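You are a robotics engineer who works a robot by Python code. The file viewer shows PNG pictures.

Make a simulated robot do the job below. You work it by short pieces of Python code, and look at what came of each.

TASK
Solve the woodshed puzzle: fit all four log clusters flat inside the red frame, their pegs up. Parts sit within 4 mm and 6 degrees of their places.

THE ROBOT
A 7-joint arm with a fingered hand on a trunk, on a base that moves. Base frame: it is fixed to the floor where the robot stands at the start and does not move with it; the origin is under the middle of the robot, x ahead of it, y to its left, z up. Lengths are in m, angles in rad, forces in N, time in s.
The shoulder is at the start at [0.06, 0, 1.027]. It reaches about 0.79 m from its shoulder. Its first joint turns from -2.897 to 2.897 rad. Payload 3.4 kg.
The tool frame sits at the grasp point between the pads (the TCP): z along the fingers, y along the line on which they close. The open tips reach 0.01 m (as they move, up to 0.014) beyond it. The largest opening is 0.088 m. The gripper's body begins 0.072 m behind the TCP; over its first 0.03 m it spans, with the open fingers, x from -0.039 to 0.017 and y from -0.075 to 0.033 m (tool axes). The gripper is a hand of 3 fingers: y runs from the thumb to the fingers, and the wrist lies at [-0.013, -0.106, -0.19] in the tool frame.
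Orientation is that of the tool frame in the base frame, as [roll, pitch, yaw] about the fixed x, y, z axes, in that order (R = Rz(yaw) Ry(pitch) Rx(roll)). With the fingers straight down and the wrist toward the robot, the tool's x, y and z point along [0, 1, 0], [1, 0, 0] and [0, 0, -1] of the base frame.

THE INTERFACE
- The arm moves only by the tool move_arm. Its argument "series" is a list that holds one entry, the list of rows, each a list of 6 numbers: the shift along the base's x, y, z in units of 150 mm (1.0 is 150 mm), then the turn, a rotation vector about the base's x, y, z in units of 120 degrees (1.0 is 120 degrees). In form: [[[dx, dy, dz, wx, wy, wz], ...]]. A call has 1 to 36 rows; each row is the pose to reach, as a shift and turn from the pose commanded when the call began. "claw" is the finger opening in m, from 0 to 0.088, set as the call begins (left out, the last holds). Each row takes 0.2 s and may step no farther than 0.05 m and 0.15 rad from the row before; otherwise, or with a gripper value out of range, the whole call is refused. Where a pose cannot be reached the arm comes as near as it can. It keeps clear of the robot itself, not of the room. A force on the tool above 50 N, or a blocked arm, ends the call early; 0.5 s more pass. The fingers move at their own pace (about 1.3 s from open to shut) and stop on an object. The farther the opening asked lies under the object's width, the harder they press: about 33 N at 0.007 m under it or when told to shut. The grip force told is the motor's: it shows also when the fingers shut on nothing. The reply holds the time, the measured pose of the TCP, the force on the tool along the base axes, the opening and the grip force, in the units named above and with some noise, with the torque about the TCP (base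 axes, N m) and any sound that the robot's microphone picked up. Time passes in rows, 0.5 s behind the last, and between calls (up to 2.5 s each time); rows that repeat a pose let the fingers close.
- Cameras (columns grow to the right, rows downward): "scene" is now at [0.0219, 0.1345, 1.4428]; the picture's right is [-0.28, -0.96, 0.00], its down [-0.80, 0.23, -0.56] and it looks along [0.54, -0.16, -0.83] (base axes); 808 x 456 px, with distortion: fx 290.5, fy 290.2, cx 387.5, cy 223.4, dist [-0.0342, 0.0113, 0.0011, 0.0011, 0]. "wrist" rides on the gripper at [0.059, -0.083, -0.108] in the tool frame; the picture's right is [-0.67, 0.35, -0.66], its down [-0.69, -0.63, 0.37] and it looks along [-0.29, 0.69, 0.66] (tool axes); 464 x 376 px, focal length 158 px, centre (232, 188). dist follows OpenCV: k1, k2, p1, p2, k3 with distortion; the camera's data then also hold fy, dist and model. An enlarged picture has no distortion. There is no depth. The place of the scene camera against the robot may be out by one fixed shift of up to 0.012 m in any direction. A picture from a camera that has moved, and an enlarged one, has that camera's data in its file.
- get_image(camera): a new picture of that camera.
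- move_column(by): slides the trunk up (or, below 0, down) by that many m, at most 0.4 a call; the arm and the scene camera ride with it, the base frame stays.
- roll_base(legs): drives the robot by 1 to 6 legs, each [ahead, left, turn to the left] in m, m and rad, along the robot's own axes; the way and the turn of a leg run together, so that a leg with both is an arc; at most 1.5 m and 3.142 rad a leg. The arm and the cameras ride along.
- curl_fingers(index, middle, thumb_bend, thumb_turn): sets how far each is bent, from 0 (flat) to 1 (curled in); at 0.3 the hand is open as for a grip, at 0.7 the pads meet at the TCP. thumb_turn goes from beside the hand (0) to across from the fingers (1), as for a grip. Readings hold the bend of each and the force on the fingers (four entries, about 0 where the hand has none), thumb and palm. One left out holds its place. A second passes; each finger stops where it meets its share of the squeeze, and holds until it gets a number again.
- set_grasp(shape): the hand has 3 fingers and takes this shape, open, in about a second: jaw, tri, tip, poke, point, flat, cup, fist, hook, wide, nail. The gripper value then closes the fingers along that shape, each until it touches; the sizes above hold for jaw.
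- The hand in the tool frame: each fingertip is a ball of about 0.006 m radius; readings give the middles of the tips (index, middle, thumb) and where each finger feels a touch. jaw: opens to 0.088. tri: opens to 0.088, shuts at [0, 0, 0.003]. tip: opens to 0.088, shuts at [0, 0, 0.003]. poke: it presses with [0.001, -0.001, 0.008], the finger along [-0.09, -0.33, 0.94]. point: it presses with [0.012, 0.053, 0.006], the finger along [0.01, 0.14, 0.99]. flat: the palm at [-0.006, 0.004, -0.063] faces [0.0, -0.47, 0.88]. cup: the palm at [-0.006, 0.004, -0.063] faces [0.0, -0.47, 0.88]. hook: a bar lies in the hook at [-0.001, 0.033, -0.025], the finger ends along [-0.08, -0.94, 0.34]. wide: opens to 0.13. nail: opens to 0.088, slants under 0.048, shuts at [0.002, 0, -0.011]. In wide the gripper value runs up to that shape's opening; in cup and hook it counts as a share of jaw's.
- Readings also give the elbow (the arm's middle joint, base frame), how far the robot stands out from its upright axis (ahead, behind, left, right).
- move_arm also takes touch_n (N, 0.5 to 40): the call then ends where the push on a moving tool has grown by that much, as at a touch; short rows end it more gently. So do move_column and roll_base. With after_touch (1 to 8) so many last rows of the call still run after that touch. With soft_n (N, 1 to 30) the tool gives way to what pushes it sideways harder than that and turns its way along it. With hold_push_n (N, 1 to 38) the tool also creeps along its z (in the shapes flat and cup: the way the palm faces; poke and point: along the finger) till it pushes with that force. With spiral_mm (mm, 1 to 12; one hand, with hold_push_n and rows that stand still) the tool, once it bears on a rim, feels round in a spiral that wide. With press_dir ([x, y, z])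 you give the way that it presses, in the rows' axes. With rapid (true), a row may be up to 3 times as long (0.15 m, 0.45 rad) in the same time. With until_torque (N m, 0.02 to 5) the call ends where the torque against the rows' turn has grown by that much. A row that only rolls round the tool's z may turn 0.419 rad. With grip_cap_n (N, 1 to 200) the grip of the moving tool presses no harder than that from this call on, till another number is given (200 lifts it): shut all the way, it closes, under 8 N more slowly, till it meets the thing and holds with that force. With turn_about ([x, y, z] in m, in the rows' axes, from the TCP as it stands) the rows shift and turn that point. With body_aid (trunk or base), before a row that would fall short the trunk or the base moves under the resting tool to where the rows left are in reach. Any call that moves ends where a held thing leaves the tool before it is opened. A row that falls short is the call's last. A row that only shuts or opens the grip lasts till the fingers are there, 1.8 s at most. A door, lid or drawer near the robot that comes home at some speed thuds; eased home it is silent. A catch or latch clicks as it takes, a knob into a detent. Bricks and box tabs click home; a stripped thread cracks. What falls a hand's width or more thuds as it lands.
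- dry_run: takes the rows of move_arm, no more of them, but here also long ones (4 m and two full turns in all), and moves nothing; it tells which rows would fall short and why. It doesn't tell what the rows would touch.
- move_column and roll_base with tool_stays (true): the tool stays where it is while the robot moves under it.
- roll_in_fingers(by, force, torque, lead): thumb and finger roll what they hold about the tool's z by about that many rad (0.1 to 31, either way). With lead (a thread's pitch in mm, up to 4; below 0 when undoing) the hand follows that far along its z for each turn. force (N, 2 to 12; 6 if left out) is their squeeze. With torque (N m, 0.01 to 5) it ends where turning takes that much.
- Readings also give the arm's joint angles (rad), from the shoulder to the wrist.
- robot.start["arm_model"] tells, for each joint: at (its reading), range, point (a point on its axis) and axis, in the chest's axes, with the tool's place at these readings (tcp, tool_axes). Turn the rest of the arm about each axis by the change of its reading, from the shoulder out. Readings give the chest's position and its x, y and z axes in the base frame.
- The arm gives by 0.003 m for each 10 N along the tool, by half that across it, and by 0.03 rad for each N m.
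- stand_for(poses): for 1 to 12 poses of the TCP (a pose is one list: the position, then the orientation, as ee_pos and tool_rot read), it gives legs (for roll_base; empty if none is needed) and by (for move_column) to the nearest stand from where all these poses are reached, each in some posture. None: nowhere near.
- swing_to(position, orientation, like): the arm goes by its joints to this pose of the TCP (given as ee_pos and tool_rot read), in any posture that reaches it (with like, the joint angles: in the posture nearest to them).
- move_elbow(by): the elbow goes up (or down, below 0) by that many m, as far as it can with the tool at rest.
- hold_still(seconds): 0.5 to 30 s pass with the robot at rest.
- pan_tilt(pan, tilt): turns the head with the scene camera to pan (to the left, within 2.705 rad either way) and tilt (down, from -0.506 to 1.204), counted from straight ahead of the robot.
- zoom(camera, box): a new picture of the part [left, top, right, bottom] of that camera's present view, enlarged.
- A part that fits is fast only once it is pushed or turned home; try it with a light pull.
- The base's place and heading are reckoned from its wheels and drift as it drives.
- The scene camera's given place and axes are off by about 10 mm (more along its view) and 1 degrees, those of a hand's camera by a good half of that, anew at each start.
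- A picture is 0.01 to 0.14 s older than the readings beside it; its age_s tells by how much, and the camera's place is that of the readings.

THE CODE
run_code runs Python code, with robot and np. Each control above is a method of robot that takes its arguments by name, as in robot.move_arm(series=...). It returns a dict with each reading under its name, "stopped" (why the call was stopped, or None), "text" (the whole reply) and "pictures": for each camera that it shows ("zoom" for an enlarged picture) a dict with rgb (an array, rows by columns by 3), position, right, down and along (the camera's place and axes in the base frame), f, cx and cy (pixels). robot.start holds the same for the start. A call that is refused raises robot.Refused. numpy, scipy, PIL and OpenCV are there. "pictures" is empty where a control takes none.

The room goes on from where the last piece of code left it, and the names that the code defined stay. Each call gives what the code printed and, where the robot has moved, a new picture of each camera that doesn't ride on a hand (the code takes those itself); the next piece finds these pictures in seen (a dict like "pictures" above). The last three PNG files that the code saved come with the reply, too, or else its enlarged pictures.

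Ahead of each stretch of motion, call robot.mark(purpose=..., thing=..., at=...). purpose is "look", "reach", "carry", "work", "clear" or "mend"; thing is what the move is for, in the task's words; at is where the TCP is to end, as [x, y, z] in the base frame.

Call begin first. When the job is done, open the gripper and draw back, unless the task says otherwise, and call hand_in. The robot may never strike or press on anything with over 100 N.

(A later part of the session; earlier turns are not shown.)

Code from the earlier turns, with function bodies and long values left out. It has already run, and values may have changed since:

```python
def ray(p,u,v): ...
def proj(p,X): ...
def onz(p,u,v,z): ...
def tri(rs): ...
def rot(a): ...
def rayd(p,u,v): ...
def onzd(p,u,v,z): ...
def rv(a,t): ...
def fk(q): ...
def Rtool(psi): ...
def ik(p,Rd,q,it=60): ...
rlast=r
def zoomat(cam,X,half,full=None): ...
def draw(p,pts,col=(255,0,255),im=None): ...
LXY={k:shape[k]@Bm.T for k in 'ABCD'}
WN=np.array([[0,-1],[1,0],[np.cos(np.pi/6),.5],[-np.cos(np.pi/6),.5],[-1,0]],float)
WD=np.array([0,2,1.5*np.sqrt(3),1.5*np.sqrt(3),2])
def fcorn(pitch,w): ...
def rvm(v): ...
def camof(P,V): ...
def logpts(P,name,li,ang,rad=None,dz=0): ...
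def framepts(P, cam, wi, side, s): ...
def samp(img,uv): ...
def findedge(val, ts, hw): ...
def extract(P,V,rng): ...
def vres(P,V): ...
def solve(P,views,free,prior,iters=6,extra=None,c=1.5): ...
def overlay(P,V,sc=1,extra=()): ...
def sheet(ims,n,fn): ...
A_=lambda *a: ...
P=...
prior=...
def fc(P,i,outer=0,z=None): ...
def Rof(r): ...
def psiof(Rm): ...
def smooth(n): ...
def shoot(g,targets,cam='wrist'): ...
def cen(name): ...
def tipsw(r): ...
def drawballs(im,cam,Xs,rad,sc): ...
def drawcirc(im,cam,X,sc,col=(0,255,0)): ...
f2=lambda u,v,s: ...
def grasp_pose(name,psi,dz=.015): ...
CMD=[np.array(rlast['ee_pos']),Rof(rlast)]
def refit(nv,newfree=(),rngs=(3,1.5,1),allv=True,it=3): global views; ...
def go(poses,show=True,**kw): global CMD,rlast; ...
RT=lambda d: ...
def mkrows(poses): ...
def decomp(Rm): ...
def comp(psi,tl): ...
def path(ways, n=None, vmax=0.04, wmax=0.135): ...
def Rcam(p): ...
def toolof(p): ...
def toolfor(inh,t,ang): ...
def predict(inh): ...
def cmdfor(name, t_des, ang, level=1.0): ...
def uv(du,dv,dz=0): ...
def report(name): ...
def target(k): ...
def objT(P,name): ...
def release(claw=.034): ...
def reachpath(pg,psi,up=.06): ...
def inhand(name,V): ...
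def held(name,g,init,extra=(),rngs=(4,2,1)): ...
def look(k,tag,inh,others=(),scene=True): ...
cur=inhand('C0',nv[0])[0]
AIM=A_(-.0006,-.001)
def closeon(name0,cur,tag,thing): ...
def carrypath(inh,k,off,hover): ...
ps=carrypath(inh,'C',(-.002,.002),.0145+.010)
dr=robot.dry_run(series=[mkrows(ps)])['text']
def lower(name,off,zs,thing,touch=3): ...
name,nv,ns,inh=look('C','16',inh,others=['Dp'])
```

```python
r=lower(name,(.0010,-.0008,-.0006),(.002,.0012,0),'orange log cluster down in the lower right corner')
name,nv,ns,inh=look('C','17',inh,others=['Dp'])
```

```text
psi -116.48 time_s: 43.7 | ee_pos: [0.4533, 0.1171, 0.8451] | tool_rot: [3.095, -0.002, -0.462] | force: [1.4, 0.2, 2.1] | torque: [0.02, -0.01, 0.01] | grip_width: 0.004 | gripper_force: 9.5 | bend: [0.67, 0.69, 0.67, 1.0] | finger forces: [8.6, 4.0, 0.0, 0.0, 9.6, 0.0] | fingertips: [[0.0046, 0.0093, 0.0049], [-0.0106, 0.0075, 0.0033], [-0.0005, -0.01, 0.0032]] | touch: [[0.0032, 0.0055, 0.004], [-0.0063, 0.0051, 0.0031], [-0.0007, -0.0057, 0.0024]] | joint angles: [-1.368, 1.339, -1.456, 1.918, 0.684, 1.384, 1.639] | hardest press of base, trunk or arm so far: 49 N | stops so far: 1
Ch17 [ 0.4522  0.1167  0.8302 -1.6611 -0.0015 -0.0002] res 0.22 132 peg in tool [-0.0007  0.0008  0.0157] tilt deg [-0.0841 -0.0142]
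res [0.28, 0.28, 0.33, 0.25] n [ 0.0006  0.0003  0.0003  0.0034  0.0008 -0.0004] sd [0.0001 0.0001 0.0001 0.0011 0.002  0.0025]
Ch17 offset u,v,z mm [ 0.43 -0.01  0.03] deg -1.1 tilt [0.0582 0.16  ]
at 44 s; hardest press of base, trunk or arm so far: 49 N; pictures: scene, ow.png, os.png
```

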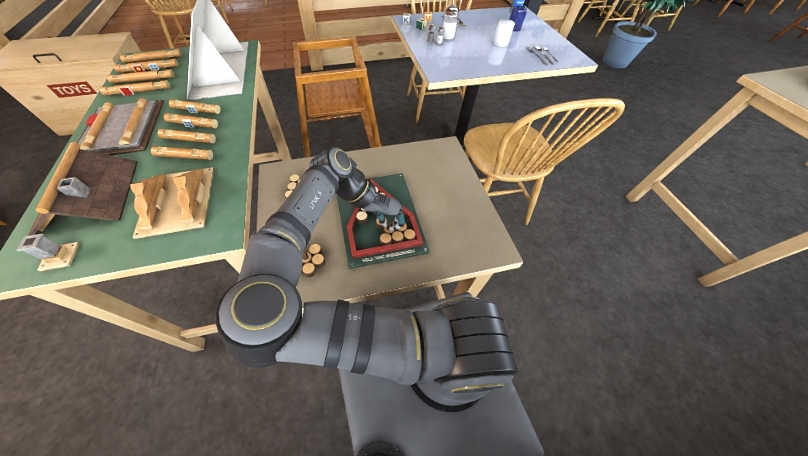

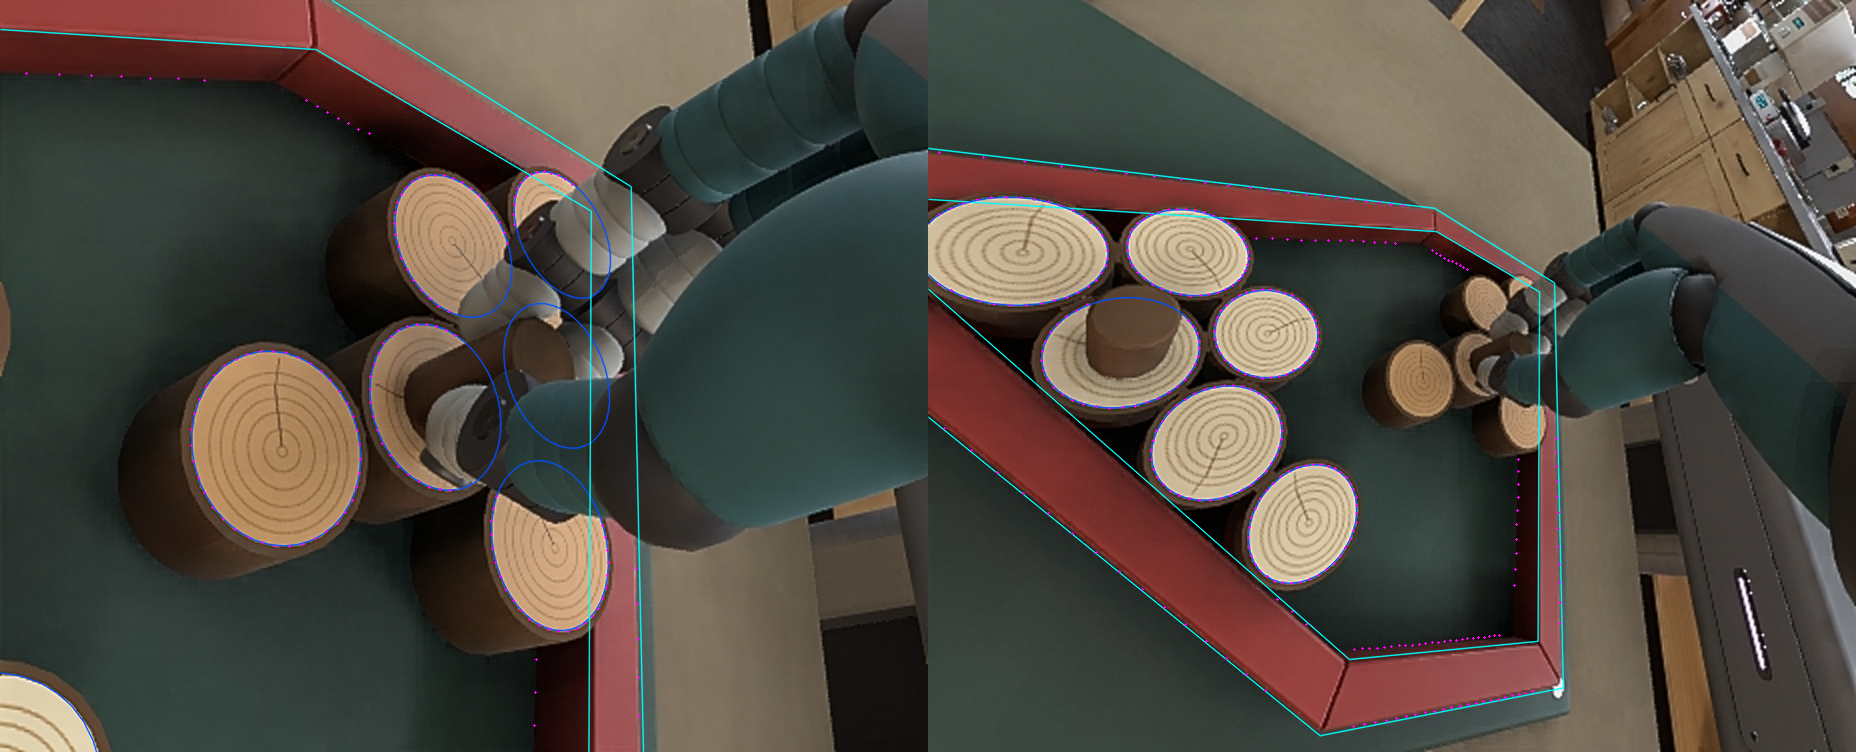

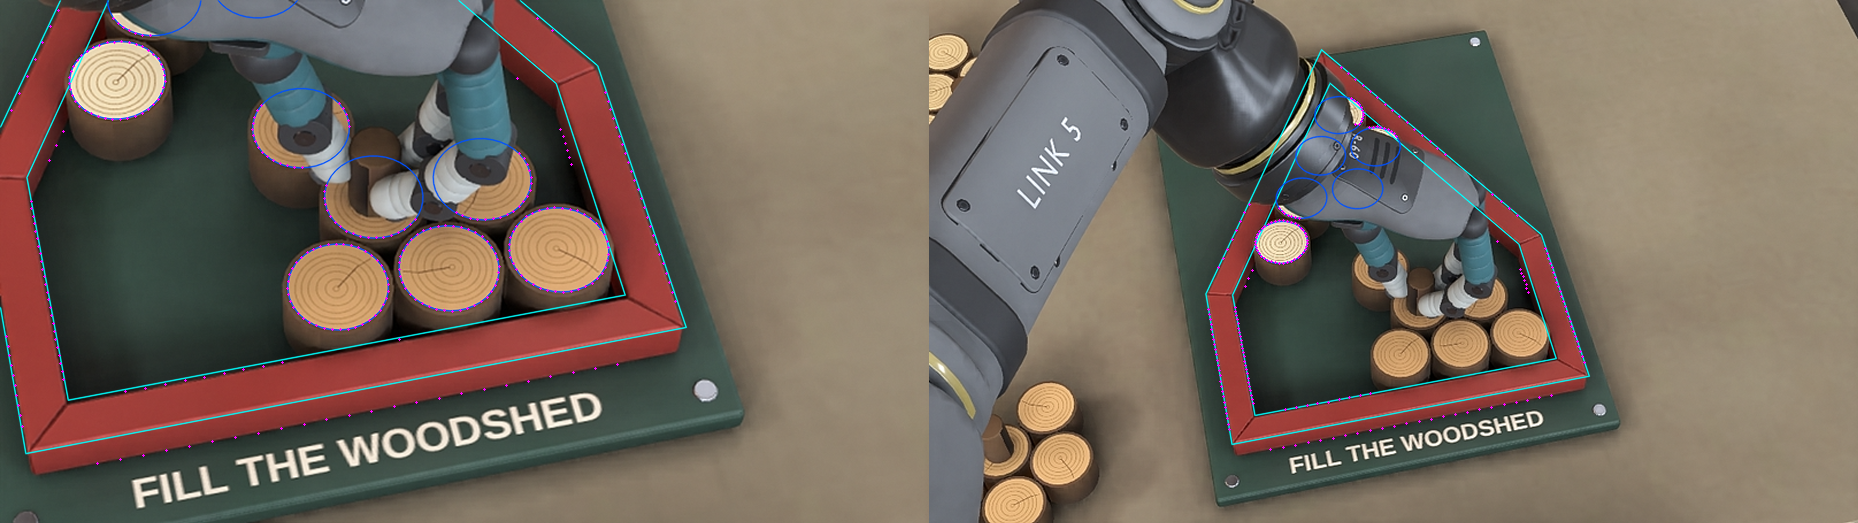

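```python
tp,ta=target('C');p1,a1,t1=cmdfor(name,tp+uv(.0002,-.0008,.0003),ta+np.radians(.2),level=0);R1=comp(a1,t1)
robot.mark(purpose='work',thing='orange log cluster squared against the bottom wall',at=p1.tolist())
r=go([(p1+[0,0,z],R1) for z in(.0006,0)])
name,nv,ns,inh=look('C','18',inh,others=['Dp'])
```

```text
psi -115.44 time_s: 44.4 | ee_pos: [0.453, 0.1168, 0.8454] | tool_rot: [3.094, -0.001, -0.444] | force: [0.2, -0.3, 0.9] | torque: [0.02, 0.0, -0.02] | grip_width: 0.0041 | gripper_force: 10.1 | bend: [0.67, 0.69, 0.67, 1.0] | finger forces: [8.7, 4.8, 0.1, 0.0, 9.6, 0.0] | fingertips: [[0.0046, 0.0093, 0.0049], [-0.0093, 0.007, 0.0025], [-0.0005, -0.01, 0.0032]] | touch: [[0.0037, 0.0056, 0.0043], [-0.0059, 0.0048, 0.0034], [-0.0013, -0.0049, 0.0033]] | joint angles: [-1.377, 1.337, -1.456, 1.93, 0.682, 1.37, 1.627] | hardest press of base, trunk or arm so far: 49 N | stops so far: 1
Ch18 [ 0.452   0.1162  0.83   -1.6476 -0.0024 -0.0005] res 0.19 133 peg in tool [-0.0007  0.0008  0.0158] tilt deg [-0.1382 -0.0295]
res [0.3, 0.28, 0.44, 0.2] n [ 0.0002  0.0005  0.0005  0.0042  0.0013 -0.0007] sd [0.0001 0.0001 0.0001 0.0012 0.002  0.0025]
Ch18 offset u,v,z mm [ 0.73 -0.63  0.03] deg -0.36 tilt [0.0625 0.211 ]
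at 44 s; hardest press of base, trunk or arm so far: 49 N; pictures: scene, ow.png, os.png
```

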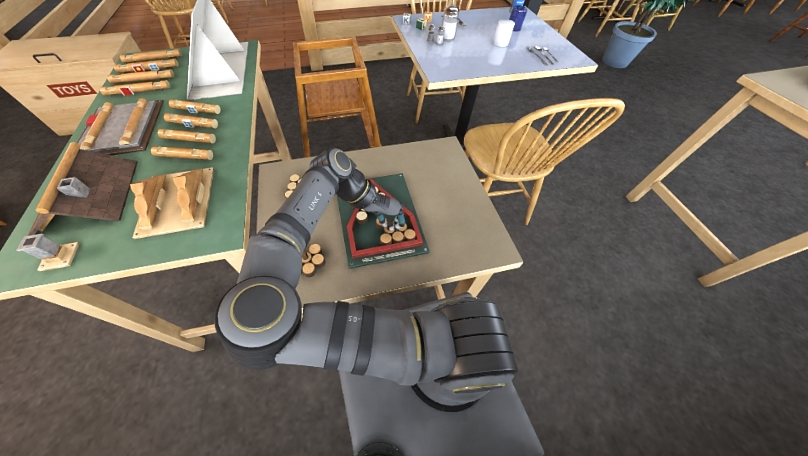

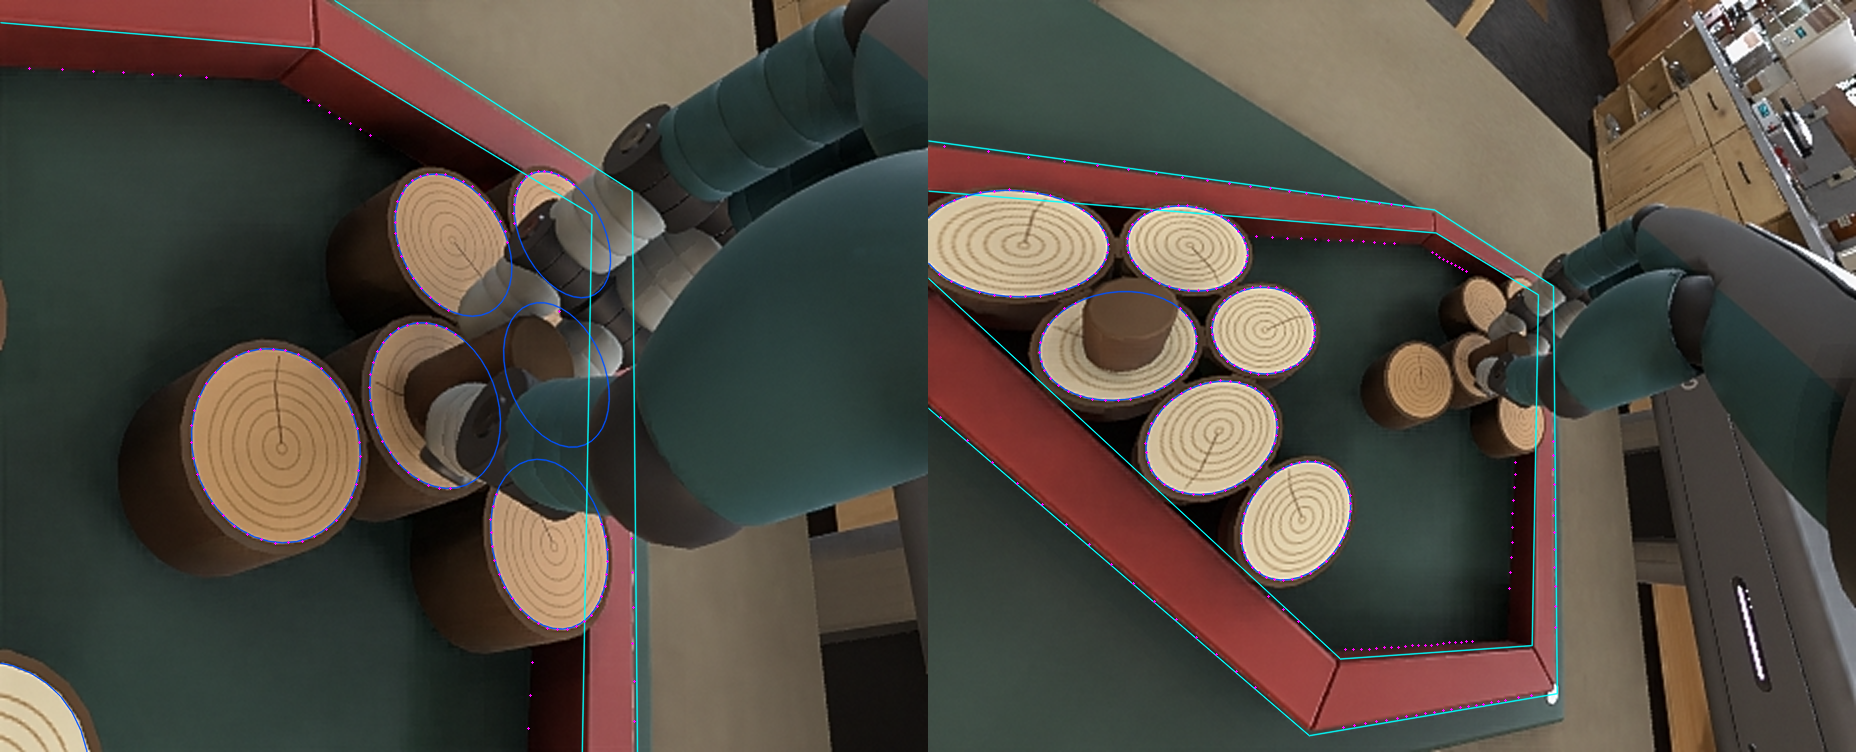

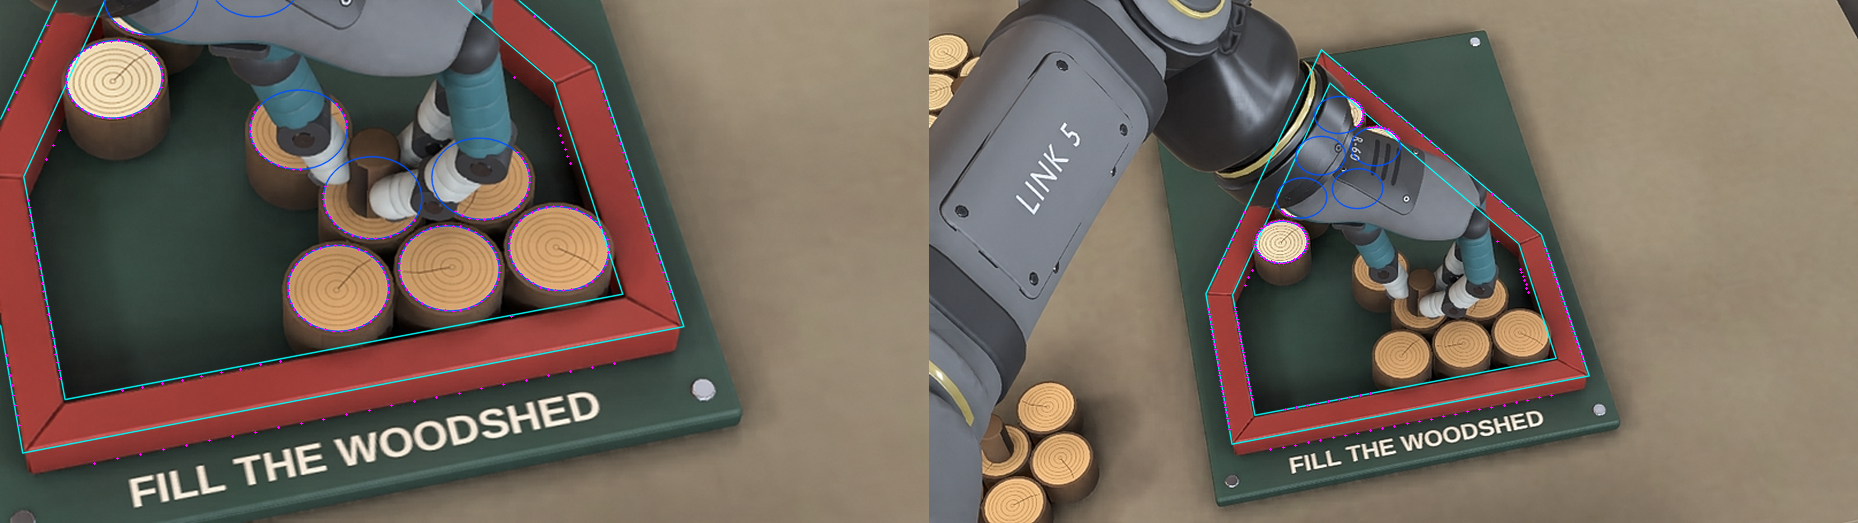

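```python
P['Cp']=P[name][[0,1,3]].copy()
print(rlast['elbow'])
PEG=np.r_[AIM,0]
psi=np.radians(-15);pg=grasp_pose('B0',psi,.0155);print(pg,P['B0'])
ps=reachpath(pg,psi)
tp,ta=target('B');a2=psi+ta-P['B0'][2];print(np.degrees(a2))
test=ps+[(pg+[0,0,.05],Rtool(psi)),(tp+[0,0,.05],Rtool(a2)),(tp+[0,0,.015],Rtool(a2))]
dr=robot.dry_run(series=[mkrows(test)])['text'];print(len(ps),dr)
assert dr.startswith('every row')
robot.mark(purpose='clear',thing='orange log cluster',at=ps[1][0].tolist())
r=release()
robot.mark(purpose='reach',thing='peg of the near left log cluster',at=pg.tolist())
r=go(ps);print(r['elbow'])
nv=shoot('w19',[(cen('B0'),.06,['B0']),(cen('F'),.15,['F','Dp','Cp']),(cen('A0'),.07,['A0'])])
ns=shoot('s19',[(cen('F'),.135,['F','Dp','Cp']),(cen('Cp'),.07,['F','Cp']),(cen('Dp'),.07,['F','Dp'])],cam='scene')
sheet([overlay(P,nv[0],2),overlay(P,ns[0],1.15)],2,'ow.png')
```

```text
[0.2086, 0.3492, 1.0785]
[0.4358 0.3299 0.8377] [0.4347 0.3296 0.0873]
65.90383865381796
21 every row is in reach
fingertips at the last pose, as now bent (base frame): [[0.455, 0.187, 0.841], [0.467, 0.18, 0.842], [0.452, 0.168, 0.842]]
psi -115.44 time_s: 49.6 | ee_pos: [0.4529, 0.1169, 0.8452] | tool_rot: [3.092, -0.001, -0.444] | force: [-0.3, 0.4, -0.2] | mean force: [0.04, 0.02, 0.13] | torque: [0.03, 0.01, -0.01] | grip_width: 0.0299 | gripper_force: 0.1 | bend: [0.54, 0.54, 0.56, 1.0] | finger forces: [0.0, 0.0, 0.0, 0.1, 0.0, 0.0] | fingertips: [[0.004, 0.0231, 0.0039], [-0.0089, 0.0229, 0.0028], [-0.0011, -0.0233, 0.0028]] | joint angles: [-1.377, 1.337, -1.456, 1.93, 0.682, 1.37, 1.627] | hardest press of base, trunk or arm so far: 49 N | stops so far: 1
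psi -14.83 time_s: 55.0 | ee_pos: [0.4348, 0.3295, 0.838] | tool_rot: [-3.14, 0.005, 1.312] | force: [0.3, 1.4, -0.8] | torque: [0.01, 0.0, 0.02] | grip_width: 0.0296 | gripper_force: 0.1 | bend: [0.54, 0.54, 0.56, 1.0] | finger forces: [0.0, 0.0, 0.0, 0.0, 0.0, 0.0] | fingertips: [[0.004, 0.0231, 0.0039], [-0.0089, 0.0229, 0.0028], [-0.0011, -0.0233, 0.0028]] | joint angles: [-1.871, 0.586, -1.087, 2.246, -0.237, 0.339, 1.395] | hardest press of base, trunk or arm so far: 49 N | stops so far: 1
[0.1099, 0.2683, 1.2369]
at 55 s; hardest press of base, trunk or arm so far: 49 N; pictures: scene, ow.png
```

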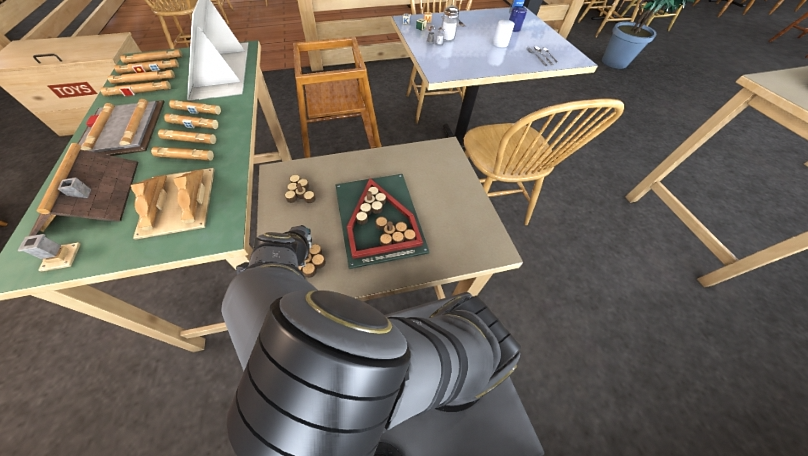

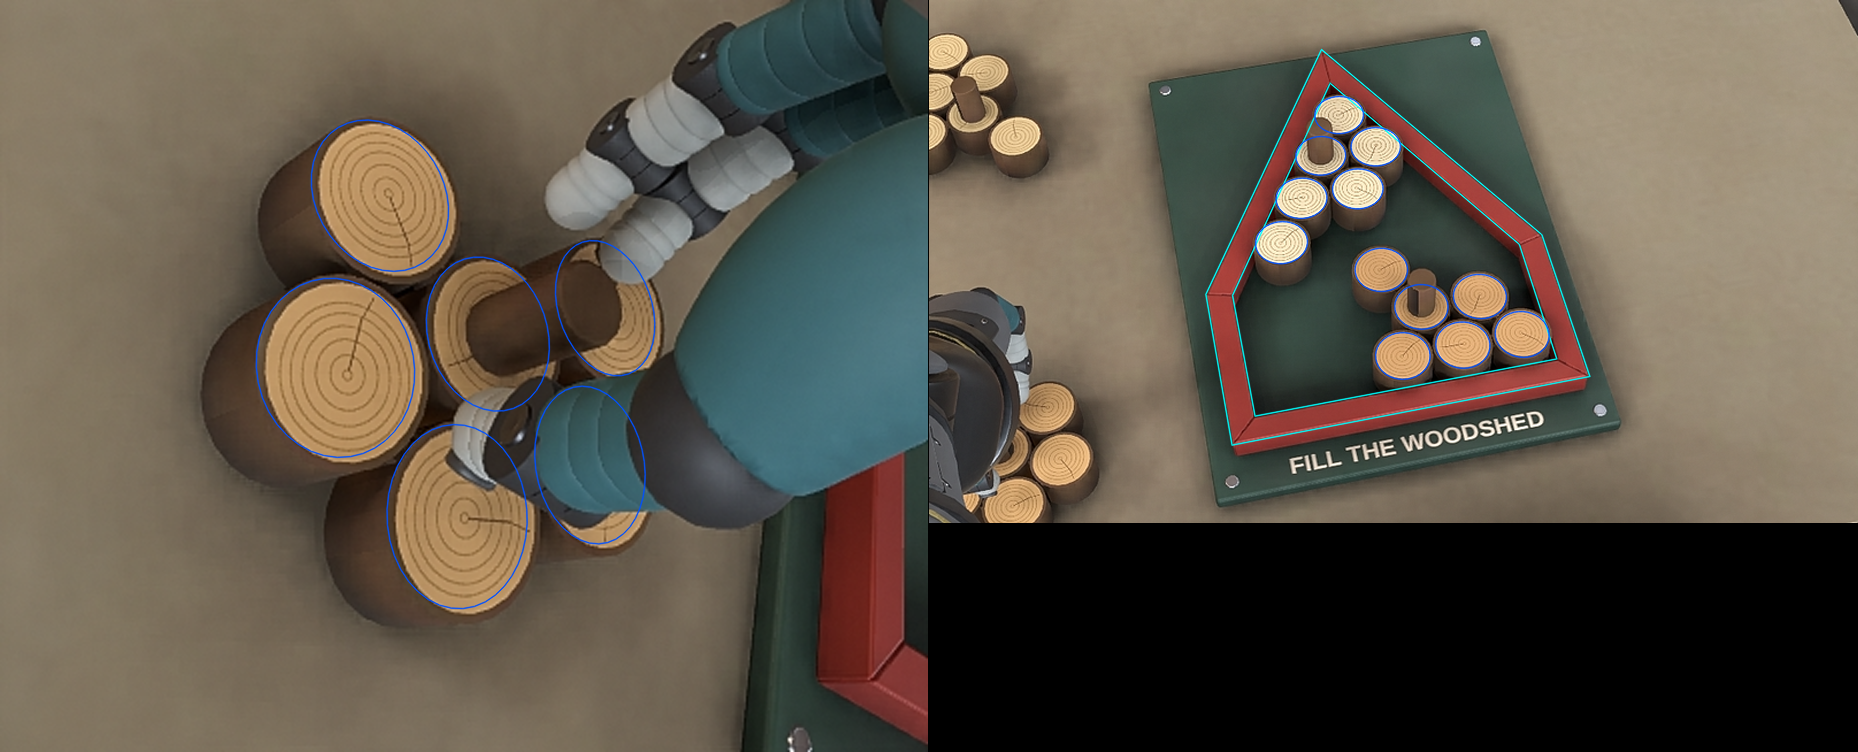

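```python
sd=refit(nv+ns,['Dp','Cp'])
for k in ['cam_wrist','A0','B0','F','zt','zb','pitch','n_w19']: print(k,P[k],sd[k])
report('Dp');report('Cp')
cur=inhand('B0',nv[0])[0];print('B peg in tool',cur)
assert np.abs(cur[:2]-AIM).max()<.004 and np.median(np.abs(vres(P,nv[0])))<.5
inh=closeon('B0',cur,'20','peg of the near left log cluster')
```

```text
med res [0.23, 0.41, 0.26, 0.43, 0.36, 0.32]
cam_wrist [-0.0025  0.0021 -0.0083  0.0076 -0.0054 -0.0122] [0.0006 0.0005 0.0007 0.0008 0.0006 0.0008]
A0 [ 0.6472  0.3144 -0.3211] [0.0004 0.0003 0.0011]
B0 [0.4345 0.3288 0.0883] [0.0004 0.0004 0.0011]
F [ 0.4278  0.1336 -1.6414] [0.0002 0.0002 0.0011]
zt [0.8021] [0.001]
zb [0.8094] [0.001]
pitch [0.03] [0.]
n_w19 [ 0.0001  0.0005 -0.0004 -0.0014  0.0002 -0.0004] [0.0003 0.0003 0.0002 0.0007 0.0006 0.0005]
Dp offset u,v,z mm [-0.38  0.86  0.  ] deg -0.14 tilt 
Cp offset u,v,z mm [ 0.64 -0.45  0.  ] deg -0.01 tilt 
B peg in tool [-0.0006  0.0011  0.0165]
psi -14.83 time_s: 56.9 | ee_pos: [0.4366, 0.329, 0.8377] | tool_rot: [-3.14, 0.005, 1.312] | force: [-0.2, -0.2, -0.9] | mean force: [-0.09, -0.03, 0.12] | torque: [0.0, -0.01, 0.01] | grip_width: 0.0043 | gripper_force: 7.3 | bend: [0.72, 0.66, 0.68, 1.0] | finger forces: [0.0, 3.1, 0.0, 0.1, 5.2, 0.1] | fingertips: [[0.0041, 0.0018, 0.0015], [-0.0099, 0.0109, 0.0033], [-0.0001, -0.0071, 0.0022]] | touch: [-, [-0.0097, 0.0066, 0.0033], [-0.0013, -0.004, 0.0015]] | joint angles: [-1.857, 0.586, -1.08, 2.241, -0.237, 0.337, 1.389] | hardest press of base, trunk or arm so far: 49 N | stops so far: 1
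Bh20 [ 0.4339  0.3227  0.8233  0.0105 -0.0065  0.0448] res 0.74 55 peg in tool [-0.0065 -0.0001  0.0148] tilt deg [-0.3707  2.5646]
at 57 s; hardest press of base, trunk or arm so far: 49 N; pictures: scene, ow.png
```

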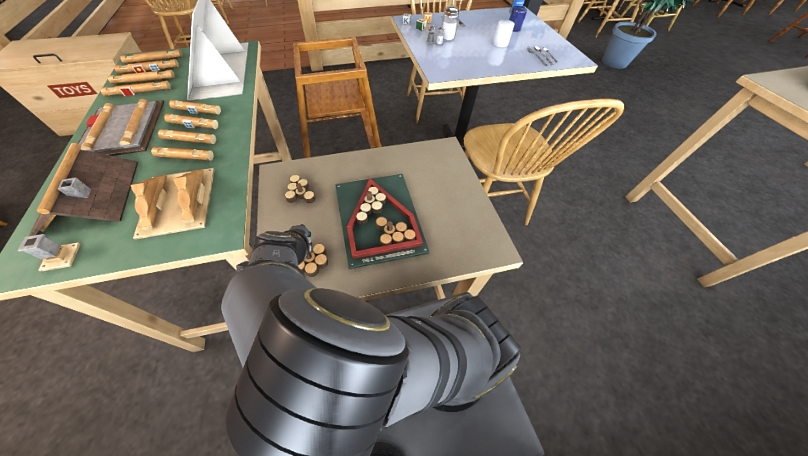

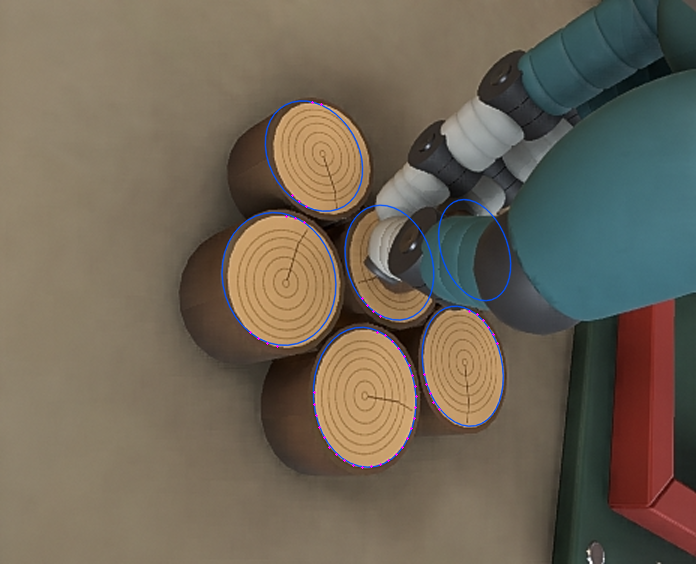

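```python
V=shoot('w21',[(cen('Bh20'),.06,['B0b'])])[0]
P['B0b']=P['Bh20'][[0,1,3]]+[0,-.002,0]
for rng in (4,3,2,1,1):
    extract(P,V,rng);solve(P,[V],['B0b'],prior,3,c=4 if rng>2 else 1.5)
cur=inhand('B0b',V)[0];print(P['B0b'],cur,np.median(np.abs(vres(P,V))),len(vres(P,V)))
sheet([overlay(P,V,2)],1,'ow.png')
```

```text
[0.4345 0.3205 0.0073] [-0.0085  0.0011  0.0161] 0.2803452639893107 180
at 57 s; hardest press of base, trunk or arm so far: 49 N; pictures: ow.png
```

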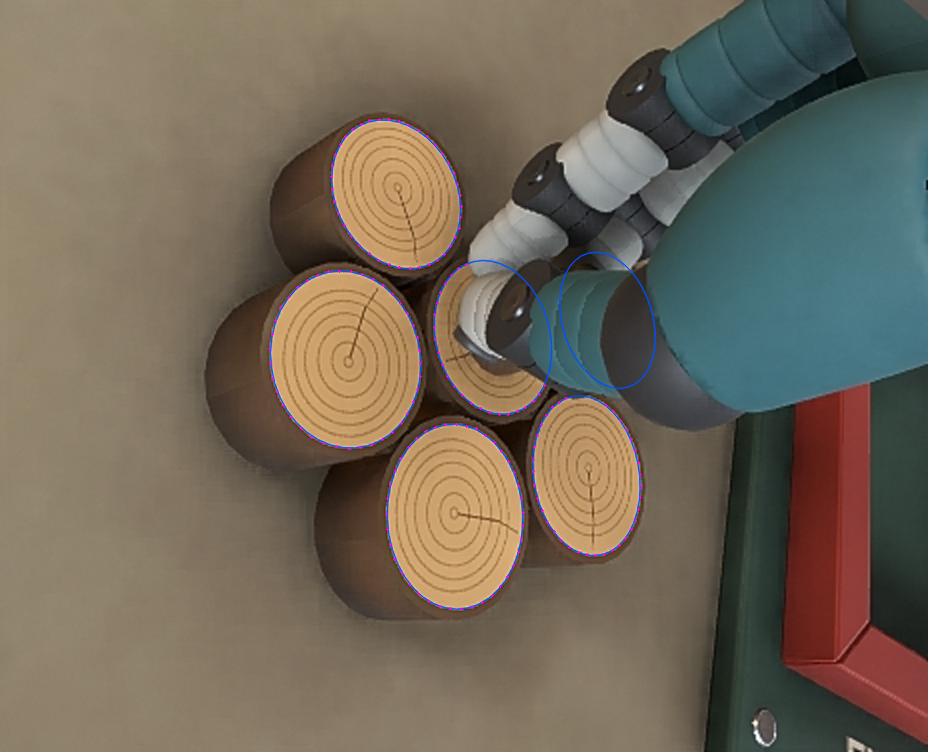

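```python
AIM=A_(.0006,-.0015)
d=CMD[1]@A_(cur[0]-AIM[0],cur[1]-AIM[1],0.0005);pg=CMD[0]+d
robot.mark(purpose='mend',thing='peg of the near left log cluster, gripping anew',at=pg.tolist())
r=go([(CMD[0]+d*s,CMD[1].copy()) for s in(0,0,.5,1)],claw=.03)
V=shoot('w22',[(cen('B0b'),.06,['B0c'])])[0];P['B0c']=P['B0b'].copy()
for rng in (4,3,2,1):
    extract(P,V,rng);solve(P,[V],['B0c'],prior,3,c=4 if rng>2 else 1.5)
cur=inhand('B0c',V)[0];print(P['B0c'],cur,np.median(np.abs(vres(P,V))),len(vres(P,V)))
sheet([overlay(P,V,1.5)],1,'ow.png')
```

```text
psi -14.83 time_s: 59.1 | ee_pos: [0.4372, 0.3199, 0.8374] | tool_rot: [-3.14, 0.005, 1.312] | force: [-0.4, -0.4, 0.0] | torque: [0.02, 0.03, 0.0] | grip_width: 0.031 | gripper_force: 0.0 | bend: [0.57, 0.56, 0.56, 1.0] | finger forces: [0.1, 0.1, 0.1, 0.0, 0.1, 0.1] | fingertips: [[0.0045, 0.0207, 0.0029], [-0.0097, 0.021, 0.0027], [-0.0006, -0.0214, 0.0021]] | joint angles: [-1.861, 0.578, -1.1, 2.269, -0.248, 0.312, 1.382] | hardest press of base, trunk or arm so far: 49 N | stops so far: 1
[ 0.4307  0.3171 -0.0169] [-0.0049 -0.0059  0.0156] 0.1886333571850165 170
at 59 s; hardest press of base, trunk or arm so far: 49 N; pictures: scene, ow.png
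```

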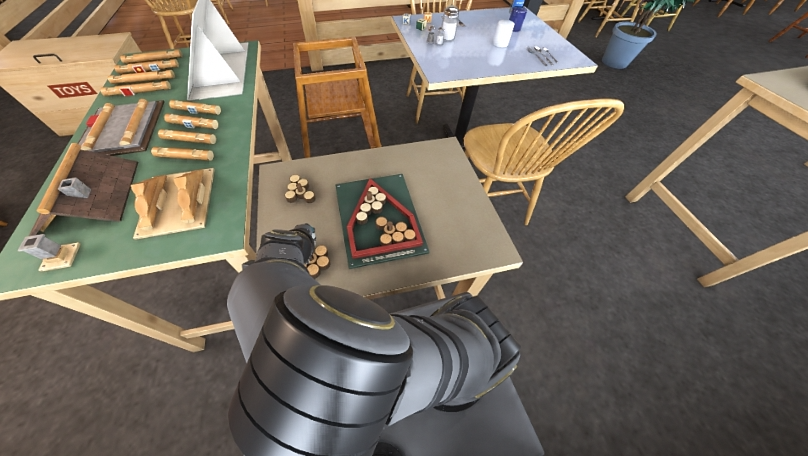

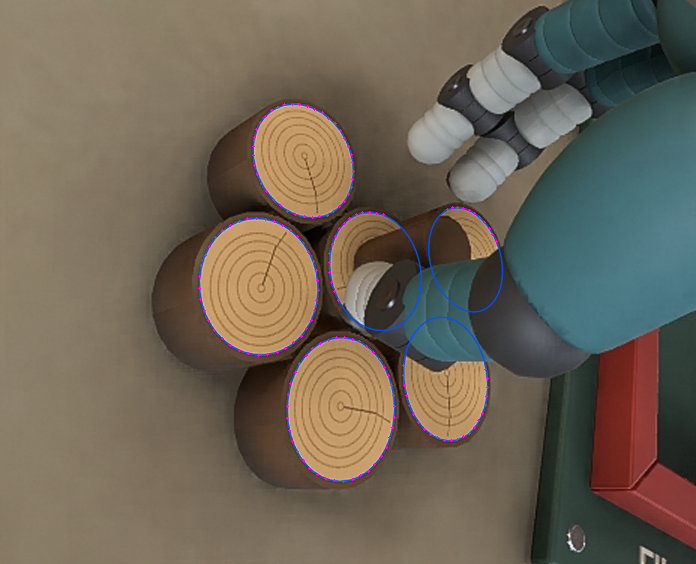

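```python
d=CMD[1]@A_(cur[0]-AIM[0],cur[1]-AIM[1],0.0);pg=CMD[0]+d
robot.mark(purpose='mend',thing='peg of the near left log cluster, gripping anew',at=pg.tolist())
r=go([(CMD[0]+d*s,CMD[1].copy()) for s in(.5,1)],show=False)
V=shoot('w23',[(cen('B0c'),.06,['B0d'])])[0];P['B0d']=P['B0c'].copy()
for rng in (4,3,2,1):
    extract(P,V,rng);solve(P,[V],['B0d'],prior,3,c=4 if rng>2 else 1.5)
cur=inhand('B0d',V)[0];print(P['B0d'],cur,np.median(np.abs(vres(P,V))),len(vres(P,V)))
def closeon(name0,cur,tag,thing,purpose='reach',cap=7):
    d=CMD[1]@A_(cur[0]-AIM[0],cur[1]-AIM[1],0);pg=CMD[0]+d
    robot.mark(purpose=purpose,thing=thing,at=pg.tolist())
    r=go([(pg,CMD[1].copy())]*8,claw=0.0,grip_cap_n=cap)
    t,_=objT(P,name0)
    nv,inh=held(name0[0]+'h'+tag,'w'+tag,np.r_[t,P[name0][2],0,0])
    sheet([overlay(P,nv[0],1.5)],1,'ow.png')
    return inh
assert np.abs(cur[:2]-AIM).max()<.0015
inh=closeon('B0d',cur,'24','peg of the near left log cluster, gripping anew','mend')
```

```text
[ 0.4293  0.3165 -0.0162] [ 0.0001 -0.0011  0.0161] 0.3365406424697786 161
psi -14.83 time_s: 62.4 | ee_pos: [0.4316, 0.3154, 0.8376] | tool_rot: [-3.14, 0.005, 1.312] | force: [0.9, 0.5, 0.1] | mean force: [0.03, 0.3, -0.02] | torque: [0.0, -0.02, 0.03] | grip_width: 0.0057 | gripper_force: 7.4 | bend: [0.67, 0.71, 0.64, 1.0] | finger forces: [6.5, 1.5, 0.0, 0.0, 6.7, 0.0] | fingertips: [[0.0049, 0.0086, 0.0037], [-0.0098, 0.0034, 0.0026], [-0.0009, -0.0132, 0.0022]] | touch: [[0.0026, 0.0045, 0.0037], [-0.0052, 0.0017, 0.0028], [-0.0005, -0.0092, 0.002]] | joint angles: [-1.901, 0.567, -1.133, 2.3, -0.255, 0.305, 1.393] | hardest press of base, trunk or arm so far: 49 N | stops so far: 1
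Bh24 [0.4299 0.3166 0.822  0.0307 0.0003 0.0006] res 0.16 168 peg in tool [ 0.0008 -0.0007  0.016 ] tilt deg [0.0182 0.0365]
at 62 s; hardest press of base, trunk or arm so far: 49 N; pictures: scene, ow.png
```

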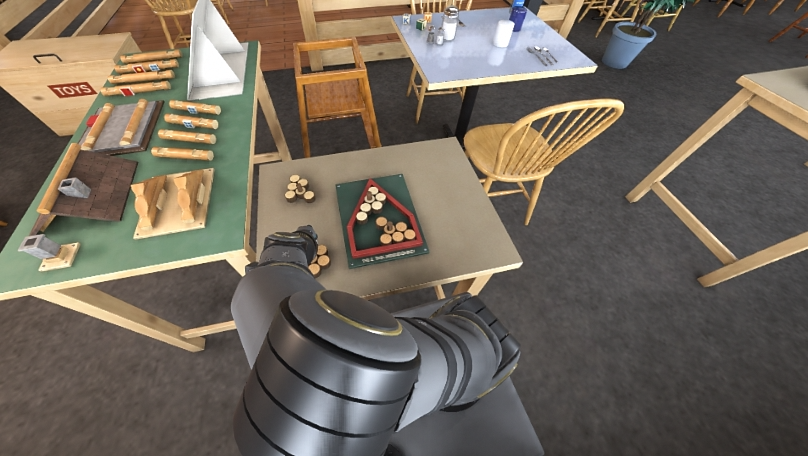

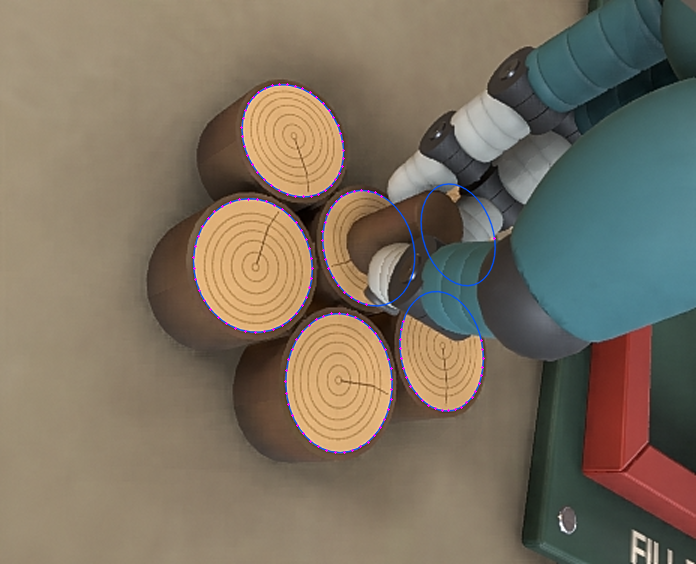

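```python
ps=carrypath(inh,'B',(0,0),.020+.007)
print(np.array([np.r_[p,np.degrees(decomp(Rm)[0])] for p,Rm in ps])[[0,4,8,12,-3,-1]])
dr=robot.dry_run(series=[mkrows(ps)])['text'];print(len(ps),dr)
assert dr.startswith('every row')
robot.mark(purpose='carry',thing='near left log cluster to the lower left corner of the frame',at=ps[-1][0].tolist())
r=go(ps)
name,nv,ns,inh=look('B','25',inh,others=['Dp','Cp'])
```

```text
[[  0.4326   0.3152   0.8392 -15.    ]
 [  0.433    0.3132   0.8735 -13.747 ]
 [  0.4383   0.2841   0.8997   4.0118]
 [  0.4462   0.2411   0.9021  30.2388]
 [  0.4565   0.1846   0.8937  64.7269]
 [  0.4578   0.1771   0.8731  69.2821]]
21 every row is in reach
fingertips at the last pose, as now bent (base frame): [[0.455, 0.186, 0.869], [0.468, 0.177, 0.871], [0.454, 0.164, 0.871]]
psi 69.45 time_s: 68.8 | ee_pos: [0.4568, 0.1759, 0.8727] | tool_rot: [-3.139, 0.009, 2.783] | force: [-0.4, 0.1, 0.0] | torque: [-0.02, -0.01, 0.0] | grip_width: 0.0054 | gripper_force: 6.9 | bend: [0.67, 0.71, 0.64, 1.0] | finger forces: [5.9, 1.2, 0.0, 0.0, 6.3, 0.0] | fingertips: [[0.0049, 0.0086, 0.0037], [-0.0101, 0.0038, 0.0035], [-0.0009, -0.0132, 0.0022]] | touch: [[0.0025, 0.0047, 0.0042], [-0.0061, 0.0019, 0.0023], [-0.0004, -0.0089, 0.0017]] | joint angles: [-1.738, -1.091, -1.592, 2.257, -0.808, 0.698, -0.667] | hardest press of base, trunk or arm so far: 49 N | stops so far: 1
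Bh25 [ 0.4554  0.1747  0.8567  1.4927 -0.0444 -0.0104] res 0.21 166 peg in tool [ 0.0001 -0.0011  0.0159] tilt deg [-2.5434 -0.5954]
res [0.27, 0.33, 0.28, 0.31] n [ 0.001  -0.0008  0.0007  0.0004 -0.0011 -0.0014] sd [0.0001 0.     0.0001 0.0015 0.003  0.0024]
Bh25 offset u,v,z mm [ 2.76 -0.23 27.18] deg -0.54 tilt [-2.4962 -0.752 ]
at 69 s; hardest press of base, trunk or arm so far: 49 N; pictures: scene, ow.png, os.png
```

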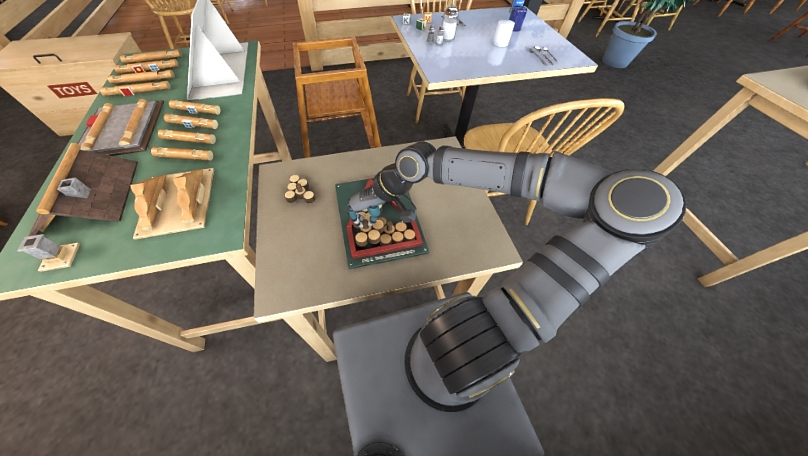

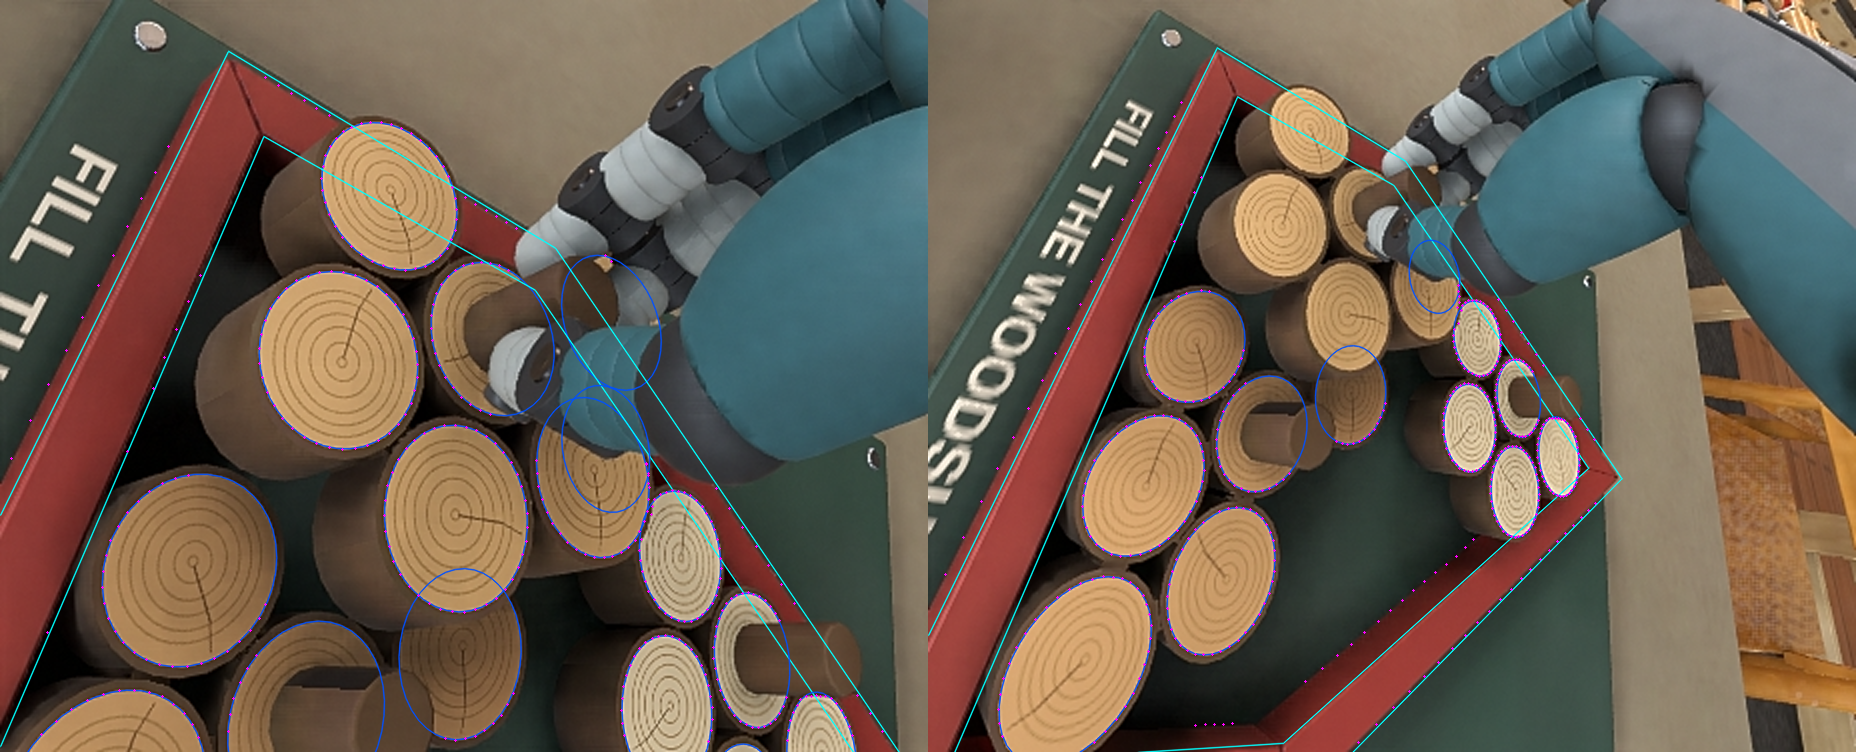

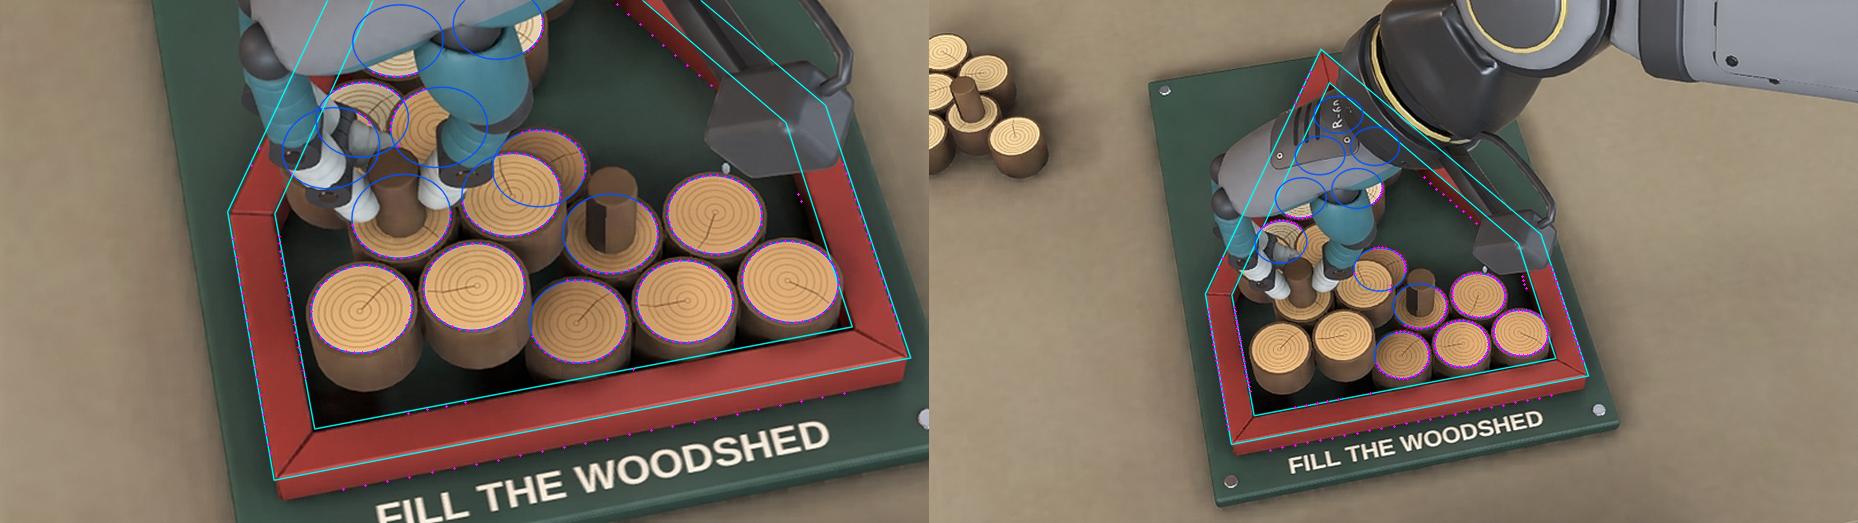

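```python
from scipy.optimize import minimize
def logs2(k,x): return x[:2]+(LXY[k]*P['pitch'][0])@rot(x[2]).T
def clear(k,x,others,w=.0153,rl=.0145):
    L=logs2(k,x);out=[]
    for o in others:
        d=np.linalg.norm(L[:,None]-logs2(o[0],P[o])[None],axis=2).ravel();out+=list(d[d<.036]-2*rl)
    l=(L-P['F'][:2])@rot(P['F'][2]);d=(WD*P['pitch'][0]+w-l@WN.T).ravel();out+=list(d[d<.022]-rl)
    return np.array(out)
def bestpose(k,others):
    tp,ta=target(k)
    def X(y): return np.r_[tp[:2]+uv(y[0]*1e-3,y[1]*1e-3)[:2],ta+np.radians(y[2])]
    f=lambda y:np.log(np.exp(-clear(k,X(y),others)*1e3*5).sum())
    y=minimize(f,np.zeros(3),method='Nelder-Mead',options=dict(initial_simplex=np.r_[np.zeros((1,3)),np.eye(3)*.3])).x
    print('best u,v mm, deg',y,'clearances',np.sort(clear(k,X(y),others)*1e3).round(2));return y
yb=bestpose('B',['Cp','Dp'])
def lower(name,off,zs,thing,touch=3,dang=0,level=1.,**kw):
    tp,ta=target(name[0]);p1,a1,t1=cmdfor(name,tp+uv(*off),ta+np.radians(dang),level);R1=comp(a1,t1)
    robot.mark(purpose='carry',thing=thing,at=p1.tolist())
    if touch: kw['touch_n']=touch
    return go([(p1+[0,0,z],R1) for z in zs],**kw)
r=lower(name,(yb[0]*1e-3,yb[1]*1e-3,.0222),(.003,.001,0),'near left log cluster centred over its gap',touch=None,dang=yb[2])
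name,nv,ns,inh=look('B','26',inh,others=['Dp','Cp'])
print(np.sort(clear('B',P[name][[0,1,3]],['Cp','Dp'])*1e3).round(2))
```

```text
best u,v mm, deg [ 0.2934  0.1473 -0.3735] clearances [0.81 0.85 0.92 1.05 1.08 1.12 1.17 1.26 1.33 1.49 1.5  2.23]
psi 69.58 time_s: 69.8 | ee_pos: [0.4571, 0.1776, 0.868] | tool_rot: [3.104, -0.02, 2.786] | force: [-0.6, 0.8, -0.2] | torque: [0.01, 0.01, 0.03] | grip_width: 0.0054 | gripper_force: 6.9 | bend: [0.67, 0.71, 0.64, 1.0] | finger forces: [6.0, 1.3, 0.0, 0.0, 6.4, 0.1] | fingertips: [[0.0049, 0.0086, 0.0037], [-0.0101, 0.0038, 0.0035], [-0.0009, -0.0132, 0.0022]] | touch: [[0.0037, 0.0044, 0.0044], [-0.0056, 0.0022, 0.0028], [0.0005, -0.0078, 0.0019]] | joint angles: [-1.738, -1.141, -1.614, 2.241, -0.792, 0.702, -0.7] | hardest press of base, trunk or arm so far: 49 N | stops so far: 1
Bh26 [0.4574 0.1773 0.8537 1.4915 0.0035 0.0012] res 0.19 170 peg in tool [ 0.     -0.0011  0.0159] tilt deg [0.2011 0.066 ]
res [0.26, 0.36, 0.34, 0.41] n [-0.0001 -0.0011 -0.0005 -0.0013  0.0003  0.0003] sd [0.0001 0.     0.0001 0.0015 0.003  0.0023]
Bh26 offset u,v,z mm [ 0.39  0.47 23.02] deg -0.51 tilt [0.1784 0.0025]
[0.55 0.73 0.95 1.02 1.03 1.14 1.24 1.41 1.42 1.47 1.67 2.07]
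at 70 s; hardest press of base, trunk or arm so far: 49 N; pictures: scene, ow.png, os.png
```

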